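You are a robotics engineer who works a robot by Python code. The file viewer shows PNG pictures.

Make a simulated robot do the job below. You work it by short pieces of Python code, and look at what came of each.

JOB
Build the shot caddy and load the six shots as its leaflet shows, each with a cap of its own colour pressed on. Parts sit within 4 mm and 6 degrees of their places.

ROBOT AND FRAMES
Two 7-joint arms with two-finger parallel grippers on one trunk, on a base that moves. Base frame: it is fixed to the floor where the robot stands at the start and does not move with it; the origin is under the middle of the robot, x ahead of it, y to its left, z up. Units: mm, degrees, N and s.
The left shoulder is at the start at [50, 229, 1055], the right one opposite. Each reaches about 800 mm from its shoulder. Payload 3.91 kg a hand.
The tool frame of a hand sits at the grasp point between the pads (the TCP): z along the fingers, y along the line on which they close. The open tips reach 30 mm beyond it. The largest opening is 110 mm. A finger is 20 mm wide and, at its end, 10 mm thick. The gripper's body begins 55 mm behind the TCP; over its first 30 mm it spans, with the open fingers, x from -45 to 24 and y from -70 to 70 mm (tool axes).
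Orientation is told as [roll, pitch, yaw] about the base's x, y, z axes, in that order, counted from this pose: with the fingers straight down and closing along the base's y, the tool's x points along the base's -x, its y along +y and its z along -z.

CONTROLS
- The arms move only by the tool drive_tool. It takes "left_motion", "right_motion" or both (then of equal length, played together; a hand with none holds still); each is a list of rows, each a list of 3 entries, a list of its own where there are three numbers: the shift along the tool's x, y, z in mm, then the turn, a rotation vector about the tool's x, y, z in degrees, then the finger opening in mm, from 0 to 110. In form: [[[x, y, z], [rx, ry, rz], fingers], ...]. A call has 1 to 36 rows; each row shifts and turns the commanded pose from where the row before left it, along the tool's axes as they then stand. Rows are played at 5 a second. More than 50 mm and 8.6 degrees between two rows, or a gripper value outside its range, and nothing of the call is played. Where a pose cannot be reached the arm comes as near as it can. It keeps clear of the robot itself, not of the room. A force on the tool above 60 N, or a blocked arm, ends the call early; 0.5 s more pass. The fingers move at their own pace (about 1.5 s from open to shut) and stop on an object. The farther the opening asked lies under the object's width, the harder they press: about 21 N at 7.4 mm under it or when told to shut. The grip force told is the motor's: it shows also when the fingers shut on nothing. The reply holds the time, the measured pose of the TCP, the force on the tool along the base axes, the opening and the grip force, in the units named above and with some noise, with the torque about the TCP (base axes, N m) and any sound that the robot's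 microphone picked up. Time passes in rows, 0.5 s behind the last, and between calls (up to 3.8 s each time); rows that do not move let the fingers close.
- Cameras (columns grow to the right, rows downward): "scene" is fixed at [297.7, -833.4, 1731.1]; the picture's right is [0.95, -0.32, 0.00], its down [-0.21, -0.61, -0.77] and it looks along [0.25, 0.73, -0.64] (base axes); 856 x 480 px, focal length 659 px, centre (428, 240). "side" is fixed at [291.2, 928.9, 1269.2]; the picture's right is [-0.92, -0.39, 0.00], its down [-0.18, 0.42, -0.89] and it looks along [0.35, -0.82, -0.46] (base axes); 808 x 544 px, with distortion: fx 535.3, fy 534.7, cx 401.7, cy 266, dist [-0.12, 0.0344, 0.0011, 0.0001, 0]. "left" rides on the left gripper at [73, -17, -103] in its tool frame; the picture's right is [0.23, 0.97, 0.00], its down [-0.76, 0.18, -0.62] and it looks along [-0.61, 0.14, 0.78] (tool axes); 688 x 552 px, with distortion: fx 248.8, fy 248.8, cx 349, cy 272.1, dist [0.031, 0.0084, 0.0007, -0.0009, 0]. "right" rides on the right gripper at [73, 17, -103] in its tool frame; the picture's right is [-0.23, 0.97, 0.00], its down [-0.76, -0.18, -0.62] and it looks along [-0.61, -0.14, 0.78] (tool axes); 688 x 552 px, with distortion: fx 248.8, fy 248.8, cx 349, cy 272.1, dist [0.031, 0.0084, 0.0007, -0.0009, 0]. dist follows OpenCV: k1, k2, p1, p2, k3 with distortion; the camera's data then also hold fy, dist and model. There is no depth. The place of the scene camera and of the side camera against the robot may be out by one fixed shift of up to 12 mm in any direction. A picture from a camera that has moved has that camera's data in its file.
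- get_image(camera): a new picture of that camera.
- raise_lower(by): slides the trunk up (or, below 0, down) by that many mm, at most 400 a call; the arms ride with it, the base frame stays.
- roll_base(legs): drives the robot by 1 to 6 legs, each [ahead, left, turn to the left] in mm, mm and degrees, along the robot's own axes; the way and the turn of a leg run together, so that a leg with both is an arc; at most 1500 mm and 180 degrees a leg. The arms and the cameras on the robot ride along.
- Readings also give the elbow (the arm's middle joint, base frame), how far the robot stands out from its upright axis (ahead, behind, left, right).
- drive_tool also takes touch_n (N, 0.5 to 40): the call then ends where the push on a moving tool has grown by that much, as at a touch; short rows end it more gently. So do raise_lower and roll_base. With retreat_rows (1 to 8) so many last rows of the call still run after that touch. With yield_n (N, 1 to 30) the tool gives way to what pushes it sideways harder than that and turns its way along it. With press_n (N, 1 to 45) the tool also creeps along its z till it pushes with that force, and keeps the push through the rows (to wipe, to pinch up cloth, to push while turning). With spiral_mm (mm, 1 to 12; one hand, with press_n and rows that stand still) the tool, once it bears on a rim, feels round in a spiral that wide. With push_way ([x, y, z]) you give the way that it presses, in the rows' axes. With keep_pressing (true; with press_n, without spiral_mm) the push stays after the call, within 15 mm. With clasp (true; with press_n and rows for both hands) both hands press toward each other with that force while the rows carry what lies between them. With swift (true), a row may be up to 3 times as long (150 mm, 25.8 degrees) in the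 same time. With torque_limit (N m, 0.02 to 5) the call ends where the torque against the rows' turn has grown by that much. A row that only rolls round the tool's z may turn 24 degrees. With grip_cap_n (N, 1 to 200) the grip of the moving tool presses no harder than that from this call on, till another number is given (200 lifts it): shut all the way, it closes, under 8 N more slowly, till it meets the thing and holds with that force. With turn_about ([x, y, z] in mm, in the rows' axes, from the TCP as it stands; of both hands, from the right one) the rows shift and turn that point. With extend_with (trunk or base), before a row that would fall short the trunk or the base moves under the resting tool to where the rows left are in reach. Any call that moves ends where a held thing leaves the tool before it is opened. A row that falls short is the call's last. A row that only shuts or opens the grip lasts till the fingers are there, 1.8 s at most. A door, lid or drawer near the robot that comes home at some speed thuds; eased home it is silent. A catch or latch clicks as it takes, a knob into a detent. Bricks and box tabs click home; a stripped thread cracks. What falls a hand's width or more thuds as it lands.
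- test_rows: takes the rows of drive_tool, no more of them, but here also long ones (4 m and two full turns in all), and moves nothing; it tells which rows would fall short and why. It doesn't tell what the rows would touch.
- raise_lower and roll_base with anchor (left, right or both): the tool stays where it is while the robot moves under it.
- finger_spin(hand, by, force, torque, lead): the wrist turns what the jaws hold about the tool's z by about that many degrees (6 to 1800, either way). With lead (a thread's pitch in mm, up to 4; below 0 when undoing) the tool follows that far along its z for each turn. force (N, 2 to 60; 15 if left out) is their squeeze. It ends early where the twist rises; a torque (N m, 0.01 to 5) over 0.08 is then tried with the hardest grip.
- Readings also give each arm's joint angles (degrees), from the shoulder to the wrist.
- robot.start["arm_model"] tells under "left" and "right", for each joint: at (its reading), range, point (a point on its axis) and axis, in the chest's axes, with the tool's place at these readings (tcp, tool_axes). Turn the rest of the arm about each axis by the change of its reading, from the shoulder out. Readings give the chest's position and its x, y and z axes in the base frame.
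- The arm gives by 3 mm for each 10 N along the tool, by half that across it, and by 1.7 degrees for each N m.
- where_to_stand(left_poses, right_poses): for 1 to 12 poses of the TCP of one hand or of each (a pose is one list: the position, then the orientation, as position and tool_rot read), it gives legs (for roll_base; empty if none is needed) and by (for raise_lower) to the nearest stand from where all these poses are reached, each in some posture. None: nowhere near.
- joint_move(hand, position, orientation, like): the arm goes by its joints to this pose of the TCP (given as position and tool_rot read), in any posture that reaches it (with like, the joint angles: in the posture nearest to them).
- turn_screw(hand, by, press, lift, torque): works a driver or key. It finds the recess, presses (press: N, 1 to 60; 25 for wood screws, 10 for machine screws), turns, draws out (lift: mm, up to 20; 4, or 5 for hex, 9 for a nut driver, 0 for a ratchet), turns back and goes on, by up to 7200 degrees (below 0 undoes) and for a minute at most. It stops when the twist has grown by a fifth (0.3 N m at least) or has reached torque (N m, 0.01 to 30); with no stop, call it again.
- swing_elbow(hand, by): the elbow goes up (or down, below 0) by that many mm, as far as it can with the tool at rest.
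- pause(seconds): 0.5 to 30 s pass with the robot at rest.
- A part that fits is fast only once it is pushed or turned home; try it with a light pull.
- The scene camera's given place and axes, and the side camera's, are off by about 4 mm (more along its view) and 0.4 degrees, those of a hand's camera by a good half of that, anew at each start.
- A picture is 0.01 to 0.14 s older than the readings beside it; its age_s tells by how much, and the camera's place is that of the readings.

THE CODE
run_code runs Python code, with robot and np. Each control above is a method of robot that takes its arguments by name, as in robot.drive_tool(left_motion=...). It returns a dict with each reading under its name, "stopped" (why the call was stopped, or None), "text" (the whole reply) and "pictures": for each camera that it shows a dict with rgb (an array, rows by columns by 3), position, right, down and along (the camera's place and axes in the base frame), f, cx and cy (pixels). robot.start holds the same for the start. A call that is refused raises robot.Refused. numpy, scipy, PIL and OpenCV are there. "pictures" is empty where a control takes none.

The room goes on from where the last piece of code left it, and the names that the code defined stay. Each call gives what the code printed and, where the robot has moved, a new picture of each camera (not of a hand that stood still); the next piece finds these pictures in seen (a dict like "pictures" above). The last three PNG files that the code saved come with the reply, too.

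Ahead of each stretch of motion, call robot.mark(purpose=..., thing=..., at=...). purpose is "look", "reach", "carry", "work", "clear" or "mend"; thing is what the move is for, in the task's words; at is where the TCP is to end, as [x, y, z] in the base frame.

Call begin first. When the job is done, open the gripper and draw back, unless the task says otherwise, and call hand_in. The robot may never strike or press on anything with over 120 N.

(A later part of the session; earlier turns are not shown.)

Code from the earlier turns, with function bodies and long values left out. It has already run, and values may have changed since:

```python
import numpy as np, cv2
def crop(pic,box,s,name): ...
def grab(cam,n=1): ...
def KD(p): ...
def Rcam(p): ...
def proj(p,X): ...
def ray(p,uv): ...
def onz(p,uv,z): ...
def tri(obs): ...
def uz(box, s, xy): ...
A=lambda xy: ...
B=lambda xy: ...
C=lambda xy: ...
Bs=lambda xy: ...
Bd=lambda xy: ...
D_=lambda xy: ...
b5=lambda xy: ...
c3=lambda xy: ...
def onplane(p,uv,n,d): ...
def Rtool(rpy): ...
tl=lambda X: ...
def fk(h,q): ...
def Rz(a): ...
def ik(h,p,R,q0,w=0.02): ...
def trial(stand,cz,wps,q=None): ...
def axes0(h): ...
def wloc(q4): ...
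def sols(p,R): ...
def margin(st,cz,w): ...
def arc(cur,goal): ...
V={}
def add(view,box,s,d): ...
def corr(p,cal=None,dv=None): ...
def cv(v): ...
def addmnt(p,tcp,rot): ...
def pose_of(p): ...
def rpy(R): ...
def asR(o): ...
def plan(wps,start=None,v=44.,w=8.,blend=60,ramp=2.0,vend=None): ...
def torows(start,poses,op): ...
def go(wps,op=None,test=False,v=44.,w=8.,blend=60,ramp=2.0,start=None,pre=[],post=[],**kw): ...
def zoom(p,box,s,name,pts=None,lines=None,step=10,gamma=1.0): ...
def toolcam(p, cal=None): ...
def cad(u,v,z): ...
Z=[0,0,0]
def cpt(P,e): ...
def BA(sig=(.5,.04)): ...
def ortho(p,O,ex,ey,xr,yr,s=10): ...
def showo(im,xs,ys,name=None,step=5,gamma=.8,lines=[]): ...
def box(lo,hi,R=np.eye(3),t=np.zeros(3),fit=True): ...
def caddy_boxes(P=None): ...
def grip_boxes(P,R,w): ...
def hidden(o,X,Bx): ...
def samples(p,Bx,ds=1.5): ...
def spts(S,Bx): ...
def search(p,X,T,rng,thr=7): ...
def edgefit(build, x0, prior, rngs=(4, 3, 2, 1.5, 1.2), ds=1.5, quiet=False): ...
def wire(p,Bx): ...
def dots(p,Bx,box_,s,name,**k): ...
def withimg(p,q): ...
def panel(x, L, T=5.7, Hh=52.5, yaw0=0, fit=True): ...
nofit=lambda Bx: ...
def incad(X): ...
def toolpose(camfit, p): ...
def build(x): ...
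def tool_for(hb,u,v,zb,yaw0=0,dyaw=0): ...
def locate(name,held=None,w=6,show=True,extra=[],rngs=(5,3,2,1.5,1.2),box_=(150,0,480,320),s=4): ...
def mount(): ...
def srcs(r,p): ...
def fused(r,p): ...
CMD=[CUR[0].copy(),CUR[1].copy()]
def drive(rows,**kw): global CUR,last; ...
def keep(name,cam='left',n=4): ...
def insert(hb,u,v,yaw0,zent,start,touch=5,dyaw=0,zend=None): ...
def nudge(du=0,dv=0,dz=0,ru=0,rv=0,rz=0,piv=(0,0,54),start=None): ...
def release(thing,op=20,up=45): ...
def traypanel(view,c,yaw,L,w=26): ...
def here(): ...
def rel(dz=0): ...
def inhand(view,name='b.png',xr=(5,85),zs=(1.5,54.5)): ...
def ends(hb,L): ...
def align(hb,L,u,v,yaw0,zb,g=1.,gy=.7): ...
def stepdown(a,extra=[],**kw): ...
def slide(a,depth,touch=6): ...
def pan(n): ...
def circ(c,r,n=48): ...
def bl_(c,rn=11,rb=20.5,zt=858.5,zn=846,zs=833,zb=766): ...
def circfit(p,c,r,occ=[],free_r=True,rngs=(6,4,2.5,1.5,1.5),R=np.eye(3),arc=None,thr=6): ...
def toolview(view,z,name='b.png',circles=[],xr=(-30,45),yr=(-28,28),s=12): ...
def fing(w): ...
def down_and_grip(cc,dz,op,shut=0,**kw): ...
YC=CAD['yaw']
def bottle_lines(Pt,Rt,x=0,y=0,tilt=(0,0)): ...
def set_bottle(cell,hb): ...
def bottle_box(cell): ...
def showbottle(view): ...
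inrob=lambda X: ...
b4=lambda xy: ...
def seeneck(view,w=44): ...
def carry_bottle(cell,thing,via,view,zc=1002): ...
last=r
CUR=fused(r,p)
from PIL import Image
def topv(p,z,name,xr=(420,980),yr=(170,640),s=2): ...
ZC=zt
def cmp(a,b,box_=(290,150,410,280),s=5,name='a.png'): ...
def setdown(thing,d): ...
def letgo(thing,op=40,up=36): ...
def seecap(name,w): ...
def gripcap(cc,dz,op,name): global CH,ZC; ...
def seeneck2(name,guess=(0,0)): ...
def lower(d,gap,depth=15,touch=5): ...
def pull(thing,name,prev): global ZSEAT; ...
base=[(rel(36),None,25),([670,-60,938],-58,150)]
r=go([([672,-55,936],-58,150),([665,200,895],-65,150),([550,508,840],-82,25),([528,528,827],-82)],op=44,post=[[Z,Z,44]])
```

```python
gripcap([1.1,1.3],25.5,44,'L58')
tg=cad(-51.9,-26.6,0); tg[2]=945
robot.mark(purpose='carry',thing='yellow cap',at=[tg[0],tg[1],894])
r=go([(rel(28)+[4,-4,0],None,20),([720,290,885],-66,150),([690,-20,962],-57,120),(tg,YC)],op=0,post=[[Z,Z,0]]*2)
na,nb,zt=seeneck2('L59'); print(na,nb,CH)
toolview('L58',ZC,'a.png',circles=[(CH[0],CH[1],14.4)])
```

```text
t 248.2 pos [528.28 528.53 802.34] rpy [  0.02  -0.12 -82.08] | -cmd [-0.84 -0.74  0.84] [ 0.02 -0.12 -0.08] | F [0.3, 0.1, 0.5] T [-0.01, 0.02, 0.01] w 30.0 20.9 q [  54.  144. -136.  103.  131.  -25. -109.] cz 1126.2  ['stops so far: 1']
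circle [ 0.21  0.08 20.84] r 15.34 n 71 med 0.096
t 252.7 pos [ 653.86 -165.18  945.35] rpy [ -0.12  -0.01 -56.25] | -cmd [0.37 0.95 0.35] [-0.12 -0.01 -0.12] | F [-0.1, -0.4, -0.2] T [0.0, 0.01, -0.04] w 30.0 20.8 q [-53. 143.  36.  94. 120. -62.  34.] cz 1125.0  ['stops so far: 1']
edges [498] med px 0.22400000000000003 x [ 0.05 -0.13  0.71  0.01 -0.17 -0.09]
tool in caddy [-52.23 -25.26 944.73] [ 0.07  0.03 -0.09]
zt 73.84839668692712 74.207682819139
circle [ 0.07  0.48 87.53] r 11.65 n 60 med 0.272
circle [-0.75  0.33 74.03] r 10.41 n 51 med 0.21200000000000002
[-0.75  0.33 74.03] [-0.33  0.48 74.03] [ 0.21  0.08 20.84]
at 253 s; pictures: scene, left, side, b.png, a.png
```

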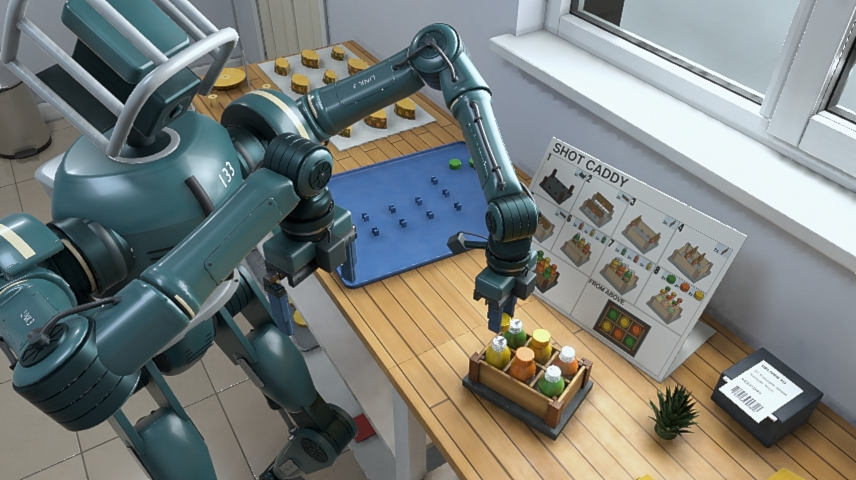

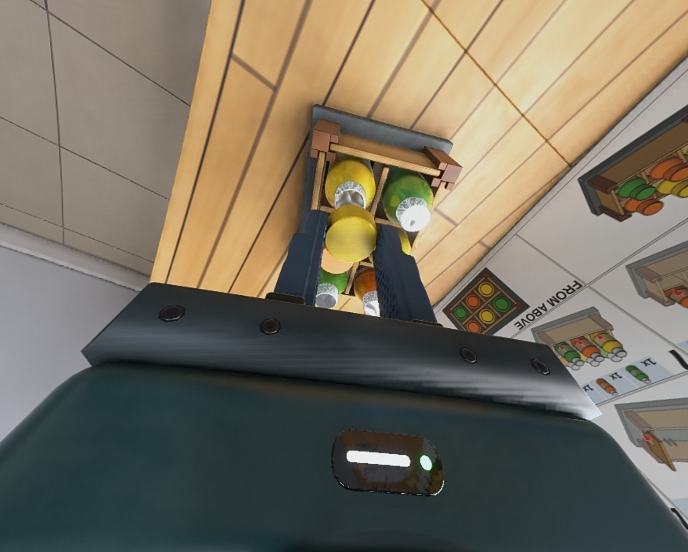

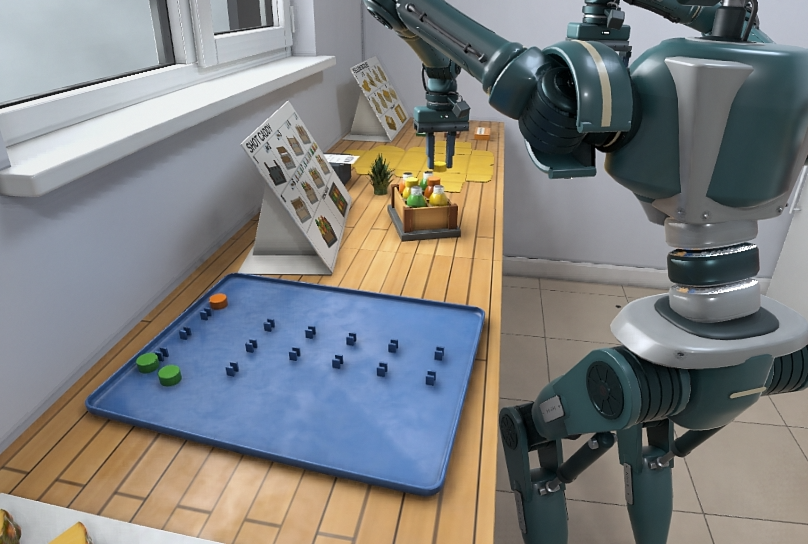

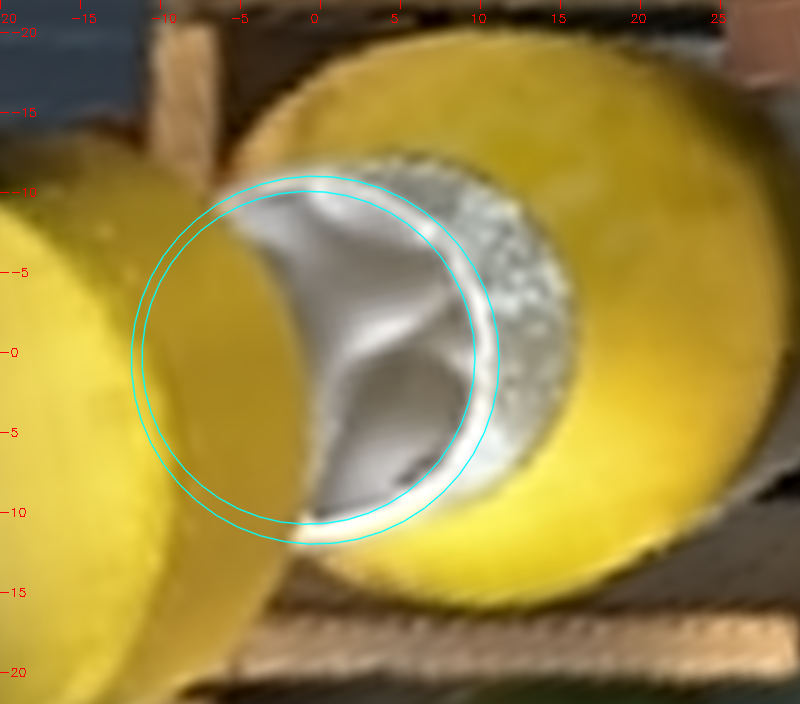

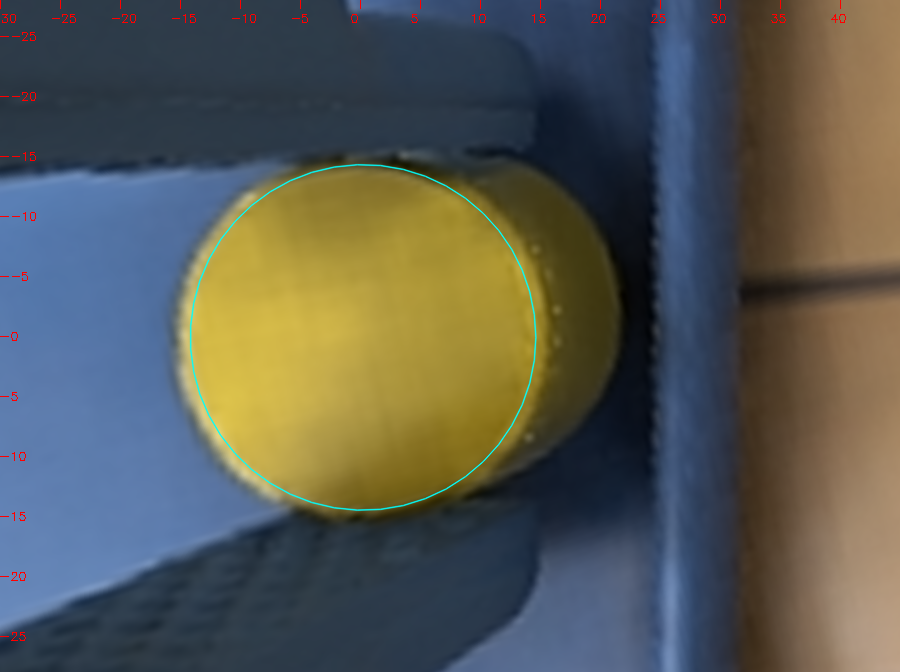

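```python
def capon(thing,d,gap,n):
    r=lower(d,gap)
    keep(f'L{n}')
    if 'snap' in r['text']:
        robot.mark(purpose='work',thing=thing,at=list(rel(-1)))
        r=drive([[Z,Z,0]]*4,press_n=12)
        keep(f'L{n+1}'); pull(thing,f'L{n+2}',f'L{n+1}')
    else: zoom(V[f'L{n}'],(280,140,420,280),7,'a.png'); print('NO SNAP')
capon('yellow cap',[-0.5,0.25],38.2,60)
```

```text
t 256.6 pos [ 654.52 -166.19  894.87] rpy [ -0.08   0.02 -55.91] | -cmd [0.55 0.22 0.  ] [-0.08  0.01  0.21] | F [0.0, 0.7, 0.5] T [0.0, 0.01, 0.0] w 30.0 21.3 q [-59. 144.  35.  94. 117. -56.  36.] cz 1125.0 STOP stopped in row 15 (left hand): the force on the tool changed by as muc ['heard: snap', 'stops so far: 1']
t 257.5 pos [ 654.3  -165.68  894.89] rpy [ -0.01  -0.22 -55.84] | -cmd [0.33 0.73 0.  ] [-0.01 -0.22  0.28] | F [-0.8, 0.9, 12.5] T [0.04, 0.0, 0.0] w 30.0 20.3 q [-59. 144.  35.  94. 117. -56.  36.] cz 1125.7  ['stops so far: 1']
t 258.8 pos [ 654.81 -165.19  899.95] rpy [ -0.08   0.04 -55.84] | -cmd [ 0.84  1.22 -0.44] [-0.08  0.04  0.28] | F [0.5, -0.1, -0.7] T [-0.01, 0.0, -0.02] w 30.0 21.3 q [-58. 144.  35.  94. 118. -57.  36.] cz 1125.5  ['stops so far: 1']
['left_mean force: [0.06, -0.21, -1.02]'] rose 5.057993696597578
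at 259 s; pictures: scene, left, side, a.png
```

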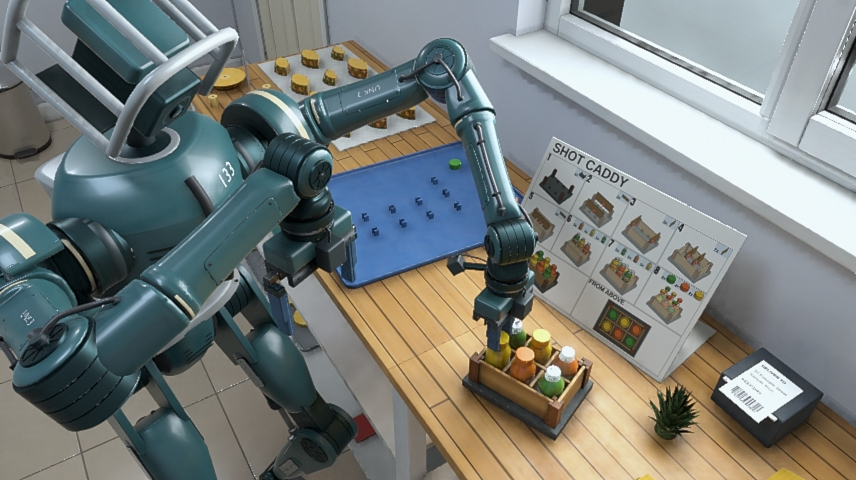

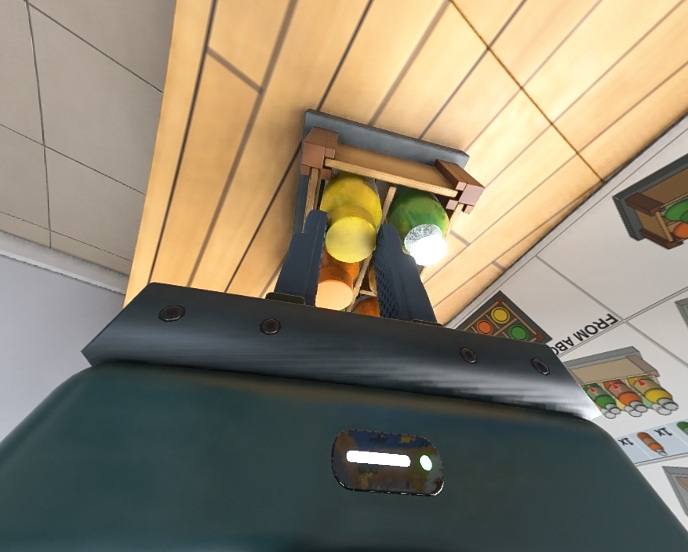

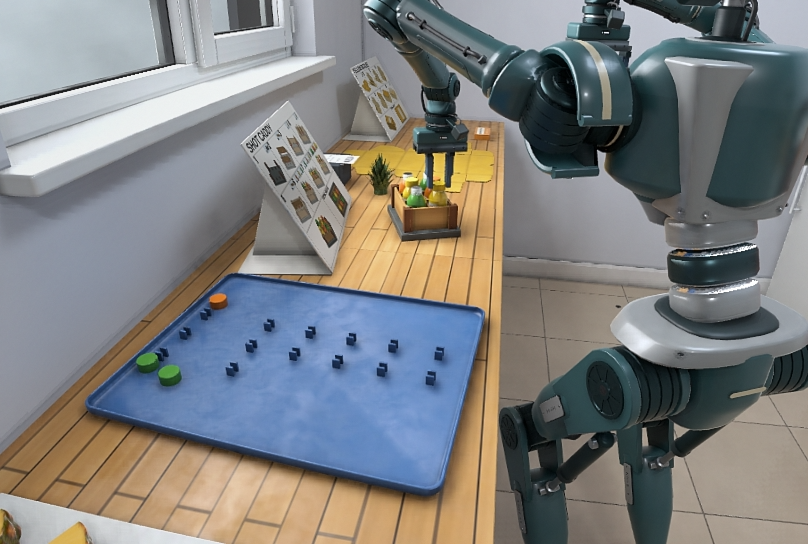

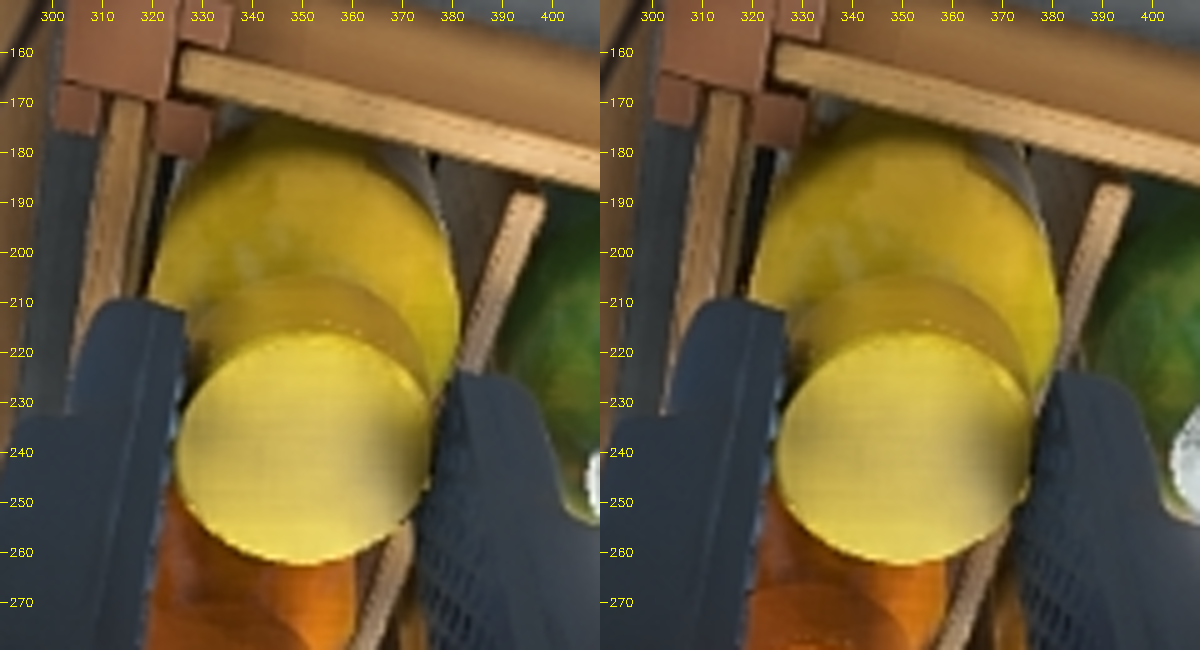

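```python
setdown('yellow cap',5.7)
letgo('yellow cap')
keep('L63')
robot.mark(purpose='reach',thing='green cap',at=[828,500,801])
r=go([([665,-20,936],-52,150),([705,230,895],-32,150),([815,482,842],-10,25),([828,500,827],-10)],op=44,post=[[Z,Z,44]])
cc=seecap('L64',44)
print(last['left_elbow'])
topv(cv('L64'),775,'a.png',(800,940),(430,560),7);
```

```text
t 259.5 pos [ 654.85 -166.72  895.7 ] rpy [ -0.08   0.09 -55.88] | -cmd [ 0.88 -0.31  1.01] [-0.08  0.09  0.24] | F [0.4, 0.6, 1.3] T [0.02, 0.01, 0.0] w 30.0 21.2 q [-59. 144.  35.  94. 117. -56.  36.] cz 1125.5  ['stops so far: 1']
t 260.9 pos [ 654.57 -165.56  931.37] rpy [ -0.1    0.02 -55.92] | -cmd [0.6  0.84 0.68] [-0.1   0.02  0.21] | F [-0.8, 0.1, 0.0] T [-0.01, -0.02, 0.02] w 40.2 0.1 q [-55. 143.  36.  94. 119. -60.  35.] cz 1125.5  ['stops so far: 1']
t 265.4 pos [827.61 502.63 827.7 ] rpy [ -0.05   0.1  -10.2 ] | -cmd [-0.39  2.63  0.7 ] [-0.05  0.1  -0.2 ] | F [-0.2, -0.7, 0.5] T [0.0, 0.03, 0.01] w 44.0 0.2 q [  53.  106. -112.   50.  142.  -58.  -30.] cz 1126.1  ['stops so far: 1']
circle [-0.37  0.15 46.2 ] r 15.27 n 87 med 0.18000000000000002
[827.92 502.7  781.5 ]
[580.3, 399.3, 1161.2]
at 265 s; pictures: scene, left, side, b.png, a.png
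```

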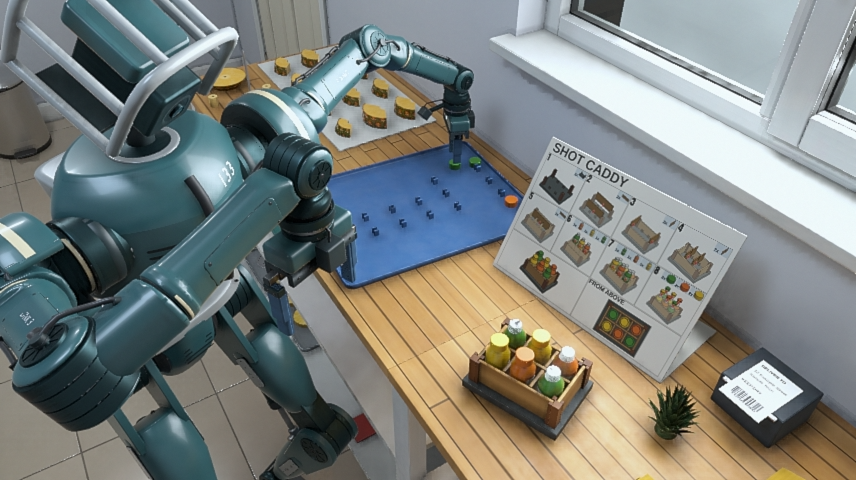

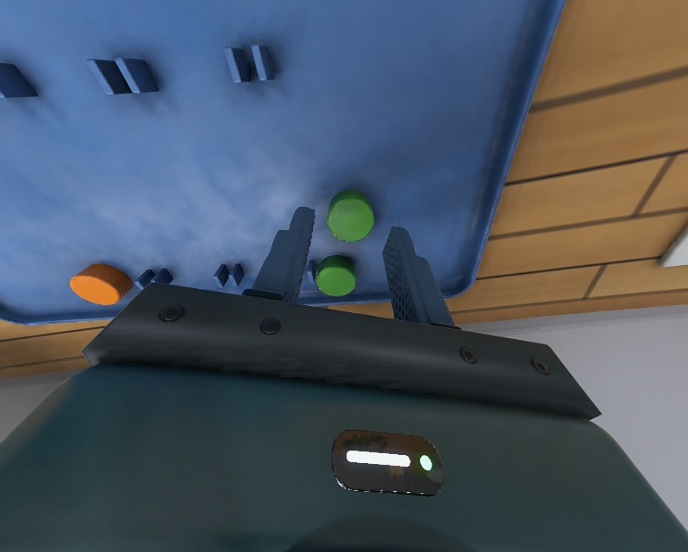

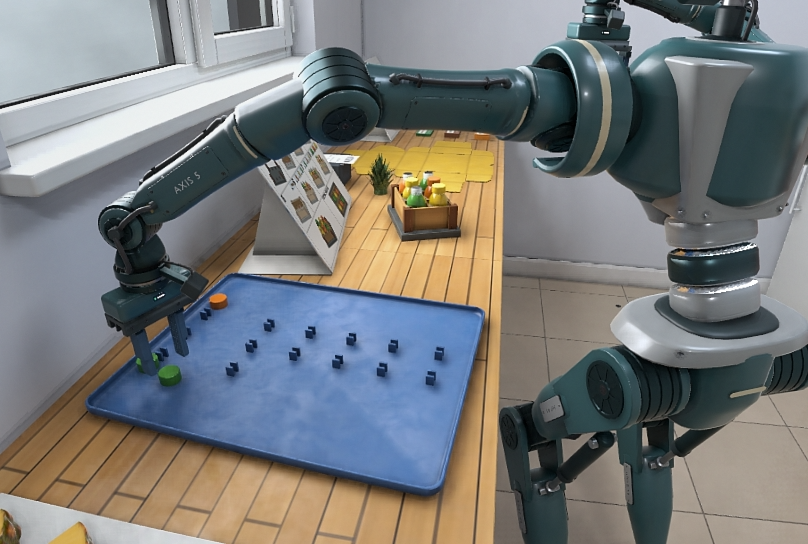

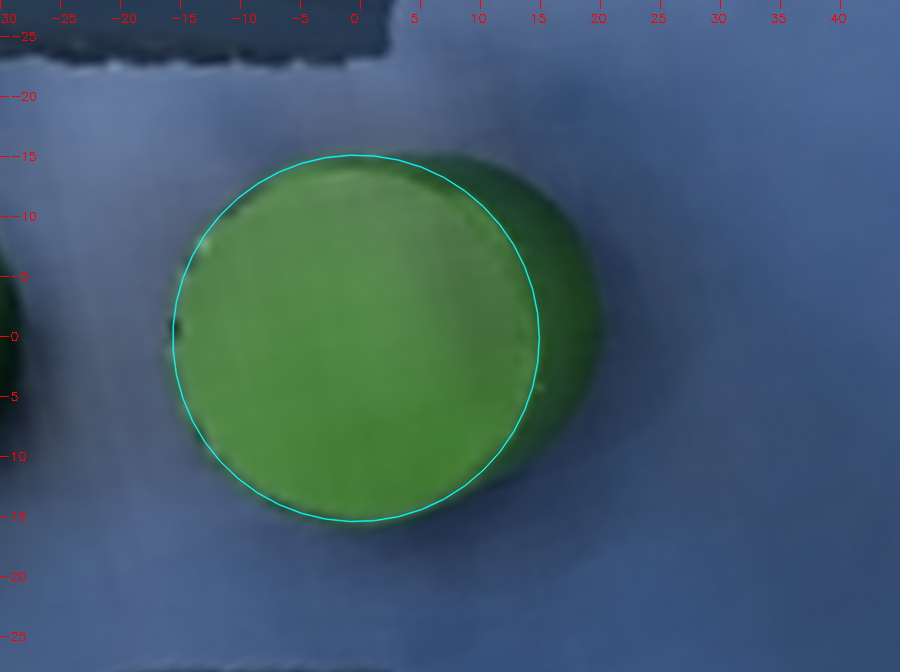

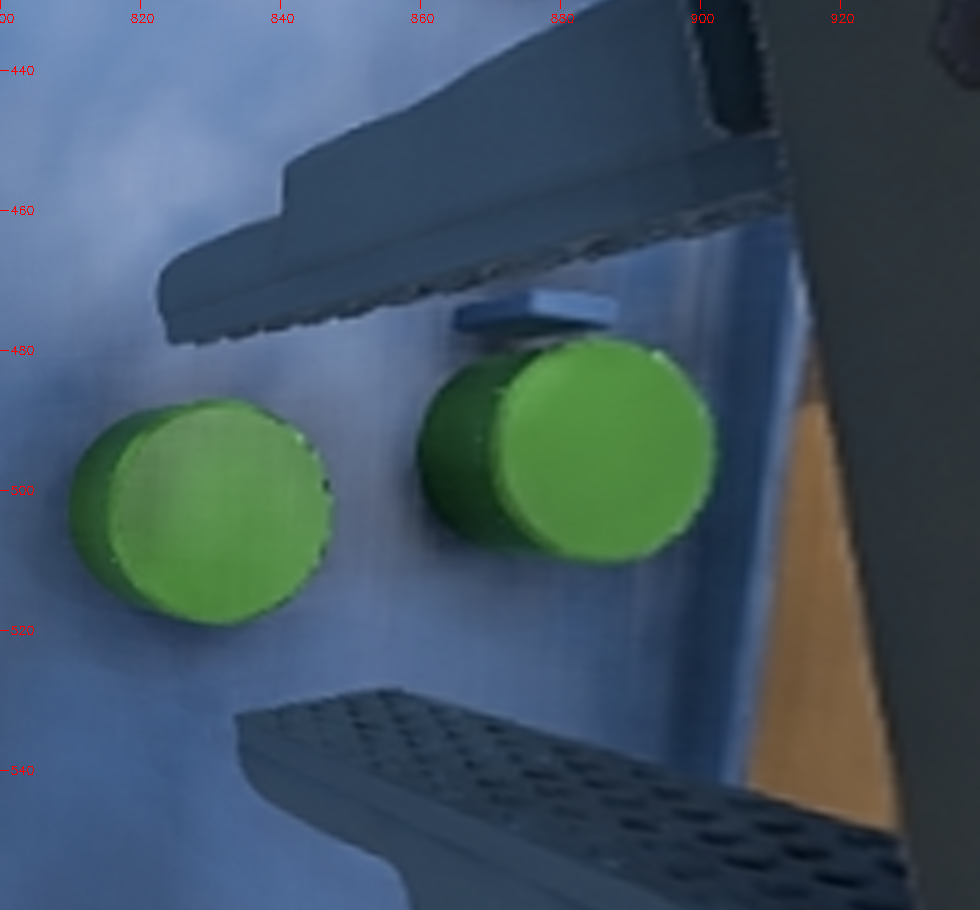

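```python
keep('sd6','side',6); keep('sc6','scene',6)
gripcap([-0.7,0.1],26,44,'L65')
tg=cad(52.3,-26.5,0); tg[2]=945
wps=[(rel(30)+[-3,-3,0],None,20),([705,230,905],-32,150),([690,-90,965],-54,120),(tg,YC)]
go(wps,op=0,test=True); go(wps[:-1]+[(tg,YC,5),(tg-[0,0,58],YC)],op=0,test=True)
toolview('L65',ZC,'a.png',circles=[(CH[0],CH[1],14.4)]);
```

```text
t 267.1 pos [829.02 502.23 800.62] rpy [  0.04   0.05 -10.26] | -cmd [ 0.31  2.26 -0.39] [ 0.04  0.05 -0.26] | F [0.7, -0.6, -0.4] T [-0.02, -0.03, 0.01] w 30.1 21.0 q [  56.  102. -120.   46.  148.  -56.  -33.] cz 1126.1  ['stops so far: 1']
circle [ 1.16 -0.2  19.12] r 15.09 n 81 med 0.192
21 every row is in reach
22 every row is in reach
at 267 s; pictures: scene, left, side, a.png
```

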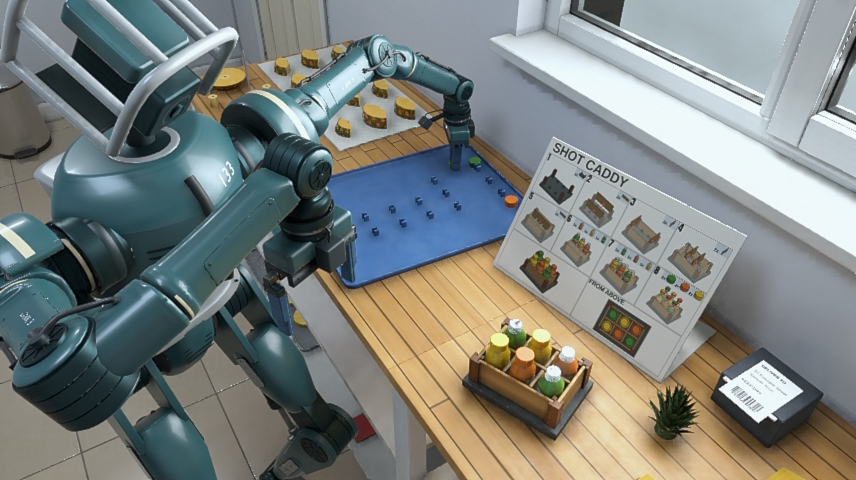

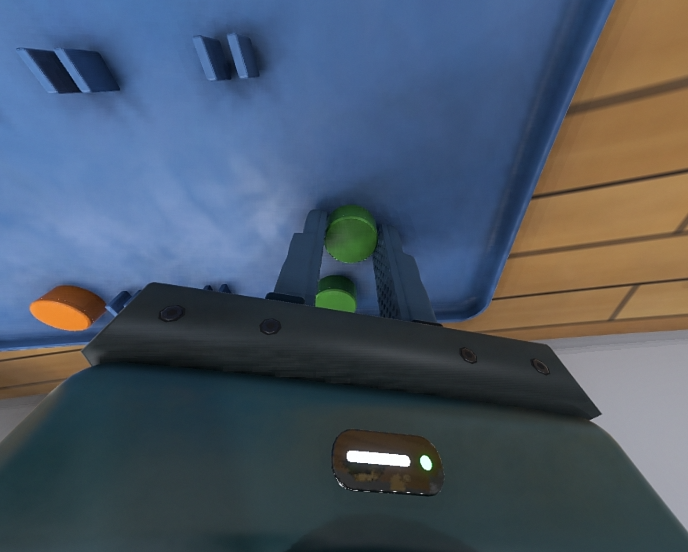

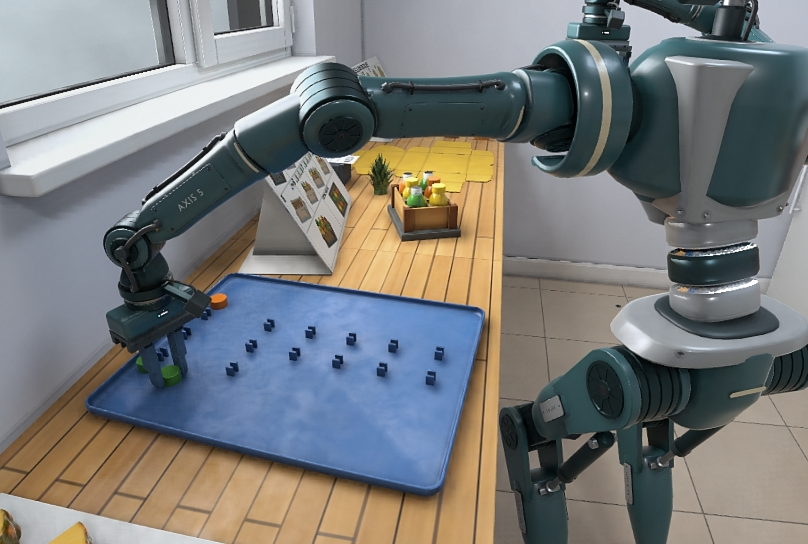

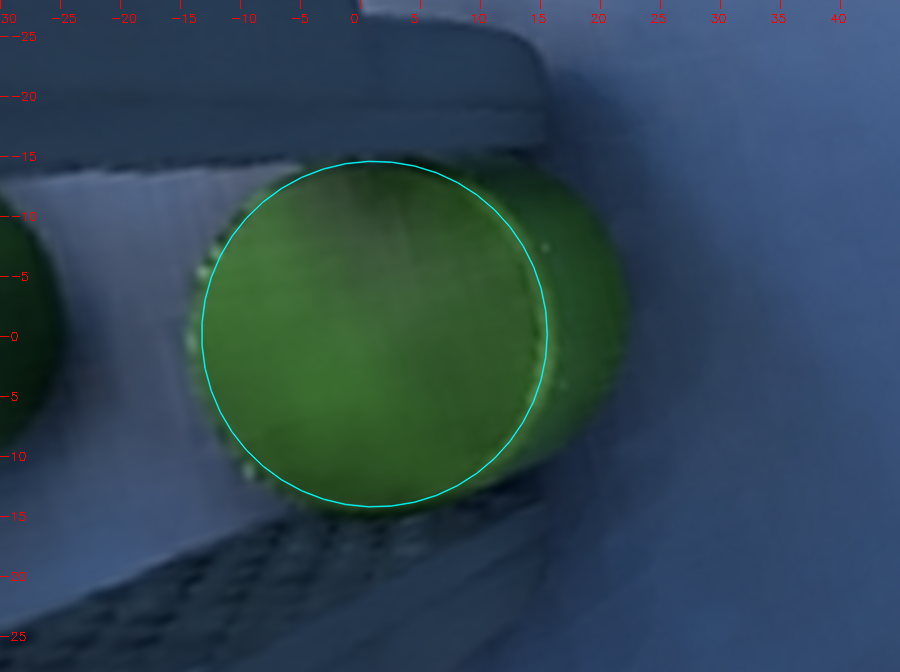

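```python
robot.mark(purpose='carry',thing='green cap',at=[tg[0],tg[1],894])
r=go(wps,op=0,post=[[Z,Z,0]]*2)
na,nb,zt=seeneck2('L66'); print(na,nb,CH)
```

```text
t 273.1 pos [ 712.03 -251.45  946.52] rpy [  0.12  -0.01 -55.79] | -cmd [0.38 1.13 1.52] [ 0.12 -0.01  0.33] | F [0.5, -0.7, 0.2] T [0.03, -0.01, -0.02] w 30.1 21.4 q [ 86.  32. -81.  61.  84. -95.  26.] cz 1128.8  ['stops so far: 1']
edges [180] med px 0.21200000000000002 x [ 0.14 -1.48  4.01 -0.    0.01 -0.29]
tool in caddy [ 52.84 -25.09 942.46] [0.28 0.03 0.1 ]
zt 75.01607299359478 71.93647203298326
circle [-0.19 -1.31 86.98] r 11.65 n 60 med 0.05600000000000001
circle [-0.05 -2.27 73.48] r 10.41 n 46 med 0.256
[-0.05 -2.27 73.48] [-0.59 -1.31 73.48] [ 1.16 -0.2  19.12]
at 273 s; pictures: scene, left, side, b.png
```

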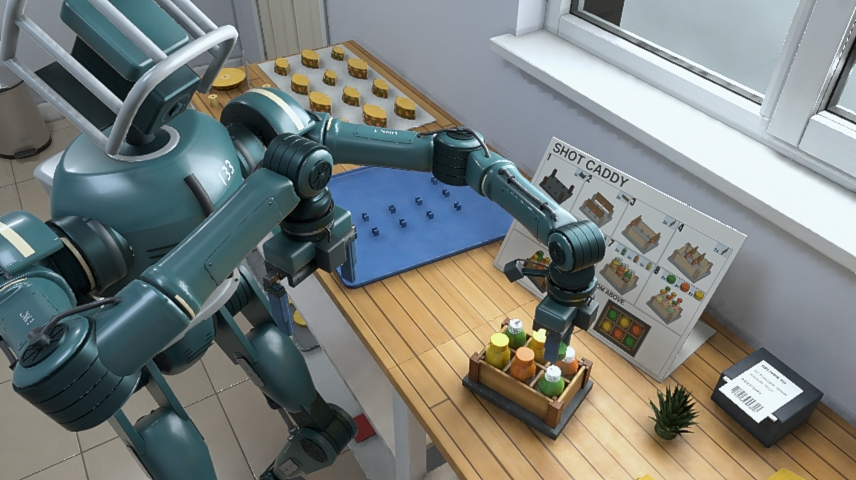

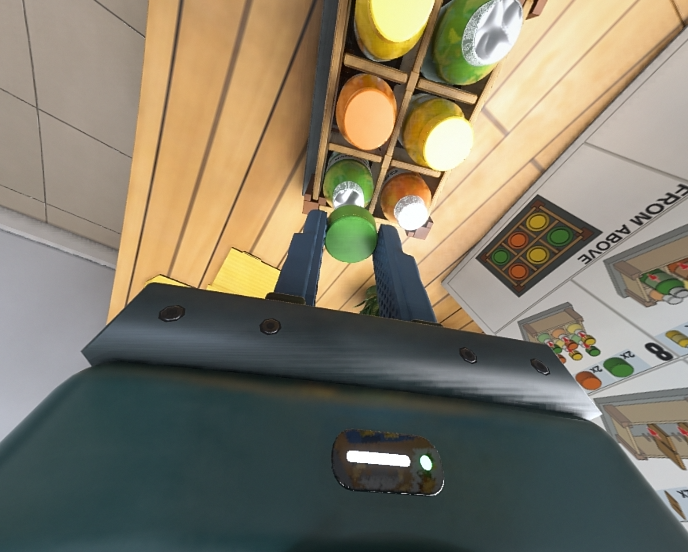

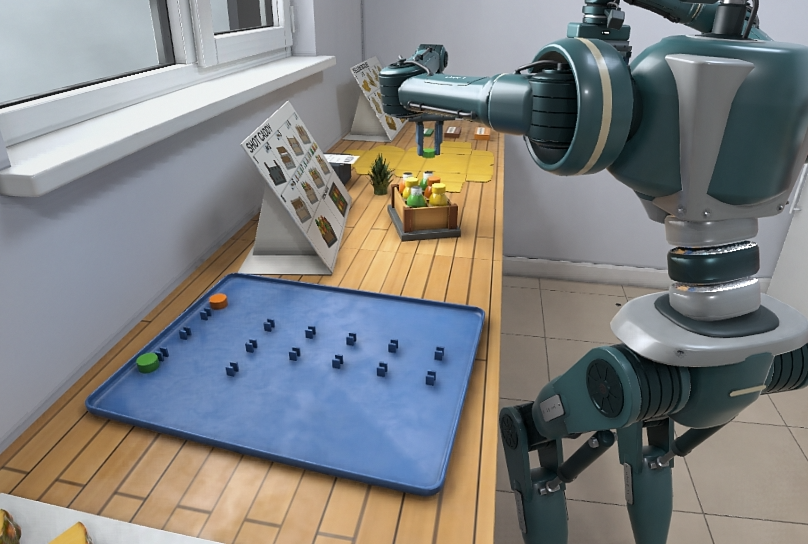

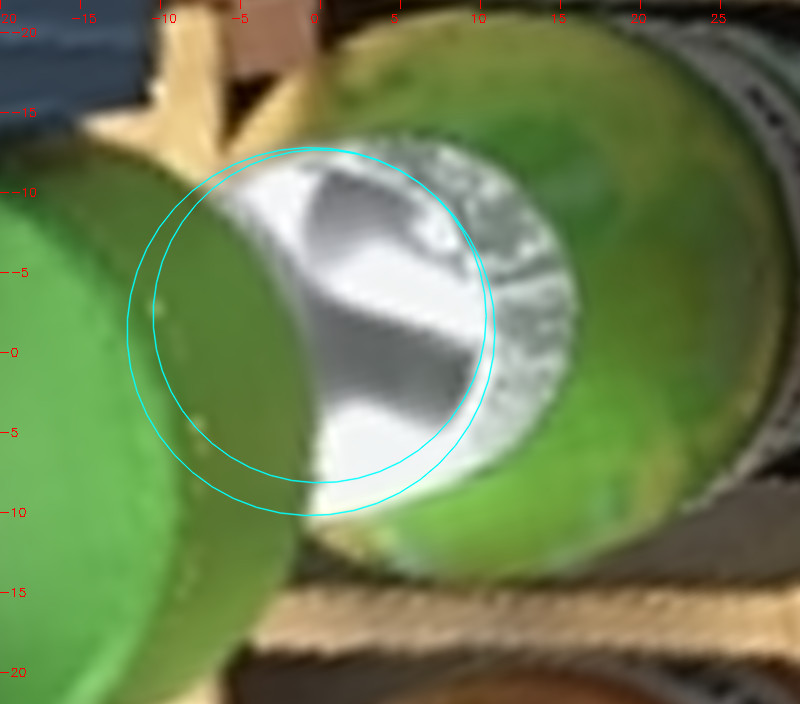

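```python
capon('green cap',[-1.7,-1.2],39.9,67)
```

```text
t 277.1 pos [ 711.92 -253.64  893.73] rpy [  0.1    0.01 -55.83] | -cmd [0.32 1.02 0.  ] [0.1  0.01 0.29] | F [-0.5, 0.7, 0.4] T [0.0, -0.01, -0.02] w 30.1 20.8 q [ 81.  32. -81.  59.  81. -90.  26.] cz 1128.8 STOP stopped in row 16 (left hand): the force on the tool changed by as muc ['heard: snap', 'stops so far: 1']
t 278.1 pos [ 711.87 -253.51  893.89] rpy [  0.07  -0.15 -55.81] | -cmd [0.27 1.16 0.  ] [ 0.07 -0.15  0.31] | F [-0.5, 1.0, 12.1] T [0.09, -0.01, 0.01] w 30.1 20.9 q [ 81.  31. -81.  59.  81. -89.  26.] cz 1129.3  ['stops so far: 1']
t 279.3 pos [ 711.87 -253.42  898.01] rpy [  0.07   0.07 -55.78] | -cmd [ 0.27  1.25 -1.38] [0.07 0.07 0.34] | F [-0.6, -0.1, -0.7] T [-0.01, -0.01, -0.02] w 30.1 21.1 q [ 81.  32. -81.  59.  81. -90.  26.] cz 1129.3  ['stops so far: 1']
['left_mean force: [0.03, 0.12, -1.33]'] rose 4.119299138012934
at 279 s; pictures: scene, left, side, a.png
```

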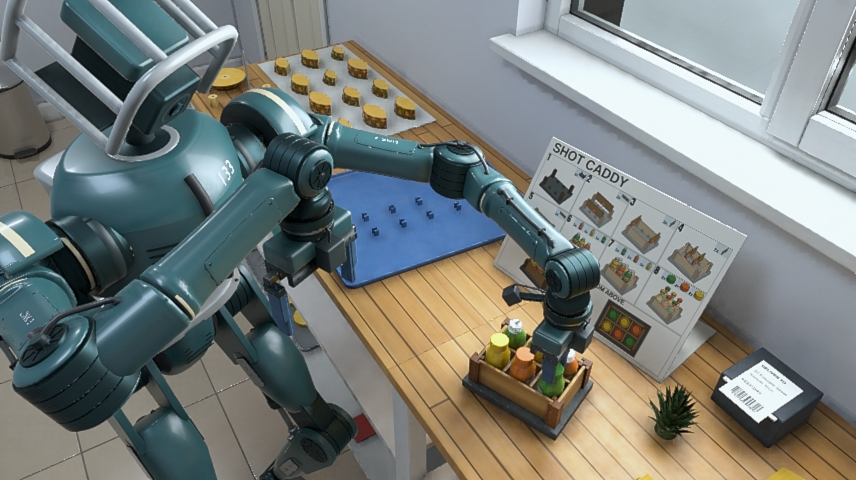

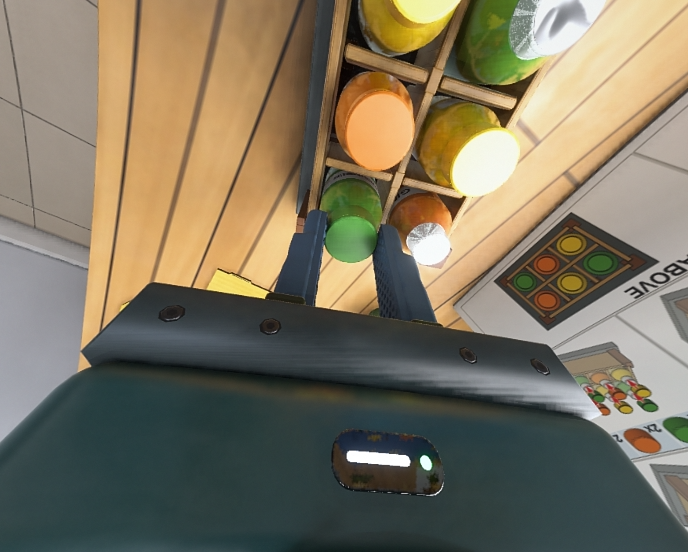

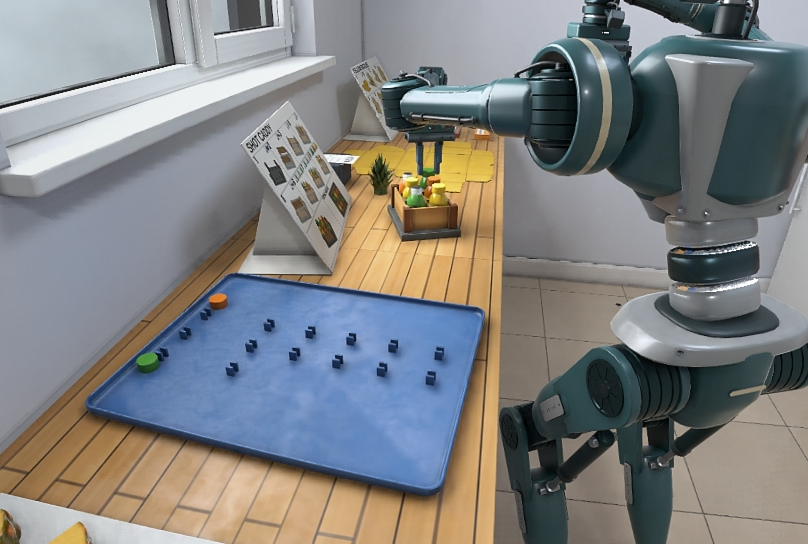

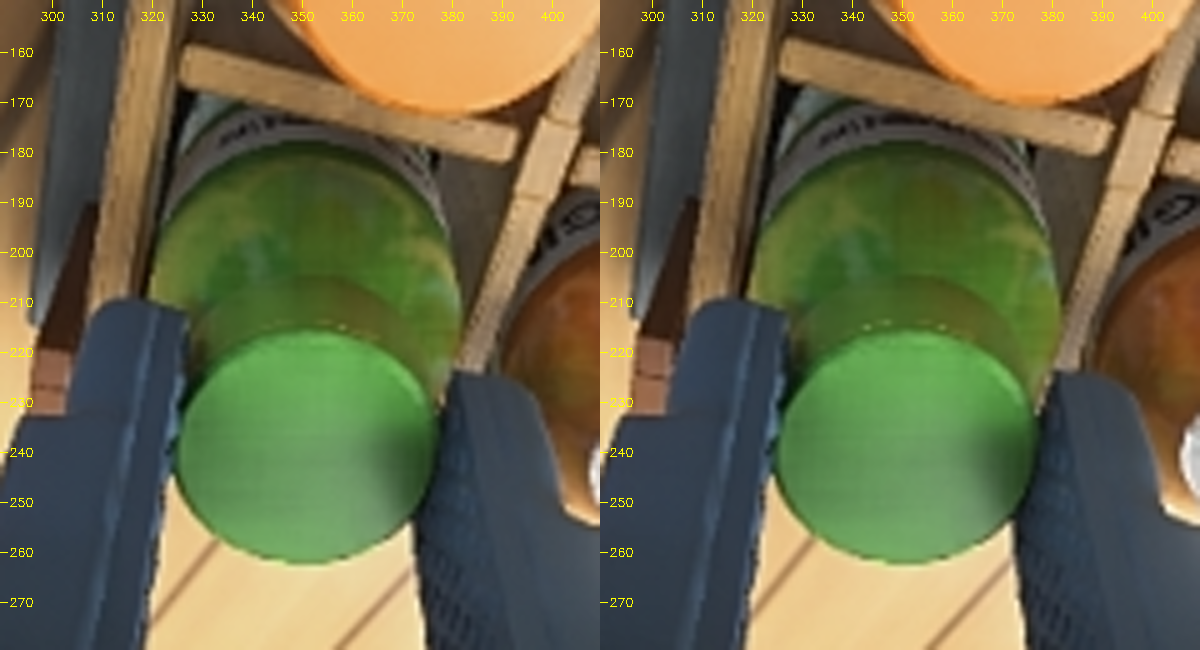

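```python
def multi(views,z,xr,yr,name,s=6,lines=[]):
    Image.fromarray(np.hstack([showo(*ortho(cv(v),[0,0,z],[1,0,0],[0,1,0],xr,yr,s),None,step=10,gamma=.7,lines=lines) for v in views])).save(name)
keep('sd7','side',8)
multi(['L37','L64','sd7'],780,(860,950),(275,375),'a.png')
multi(['L37','L64','sd7'],780,(840,930),(445,535),'b.png')
multi(['L37','L64','sd7'],775,(840,930),(445,535),'c.png')
for v in ['L37','L64','sd7']: print(cv(v)['position'])
```

```text
[ 779.37  364.17 1001.81]
[753.37 498.07 929.42]
[ 285.36  921.55 1264.03]
at 279 s; pictures: a.png, b.png, c.png
```

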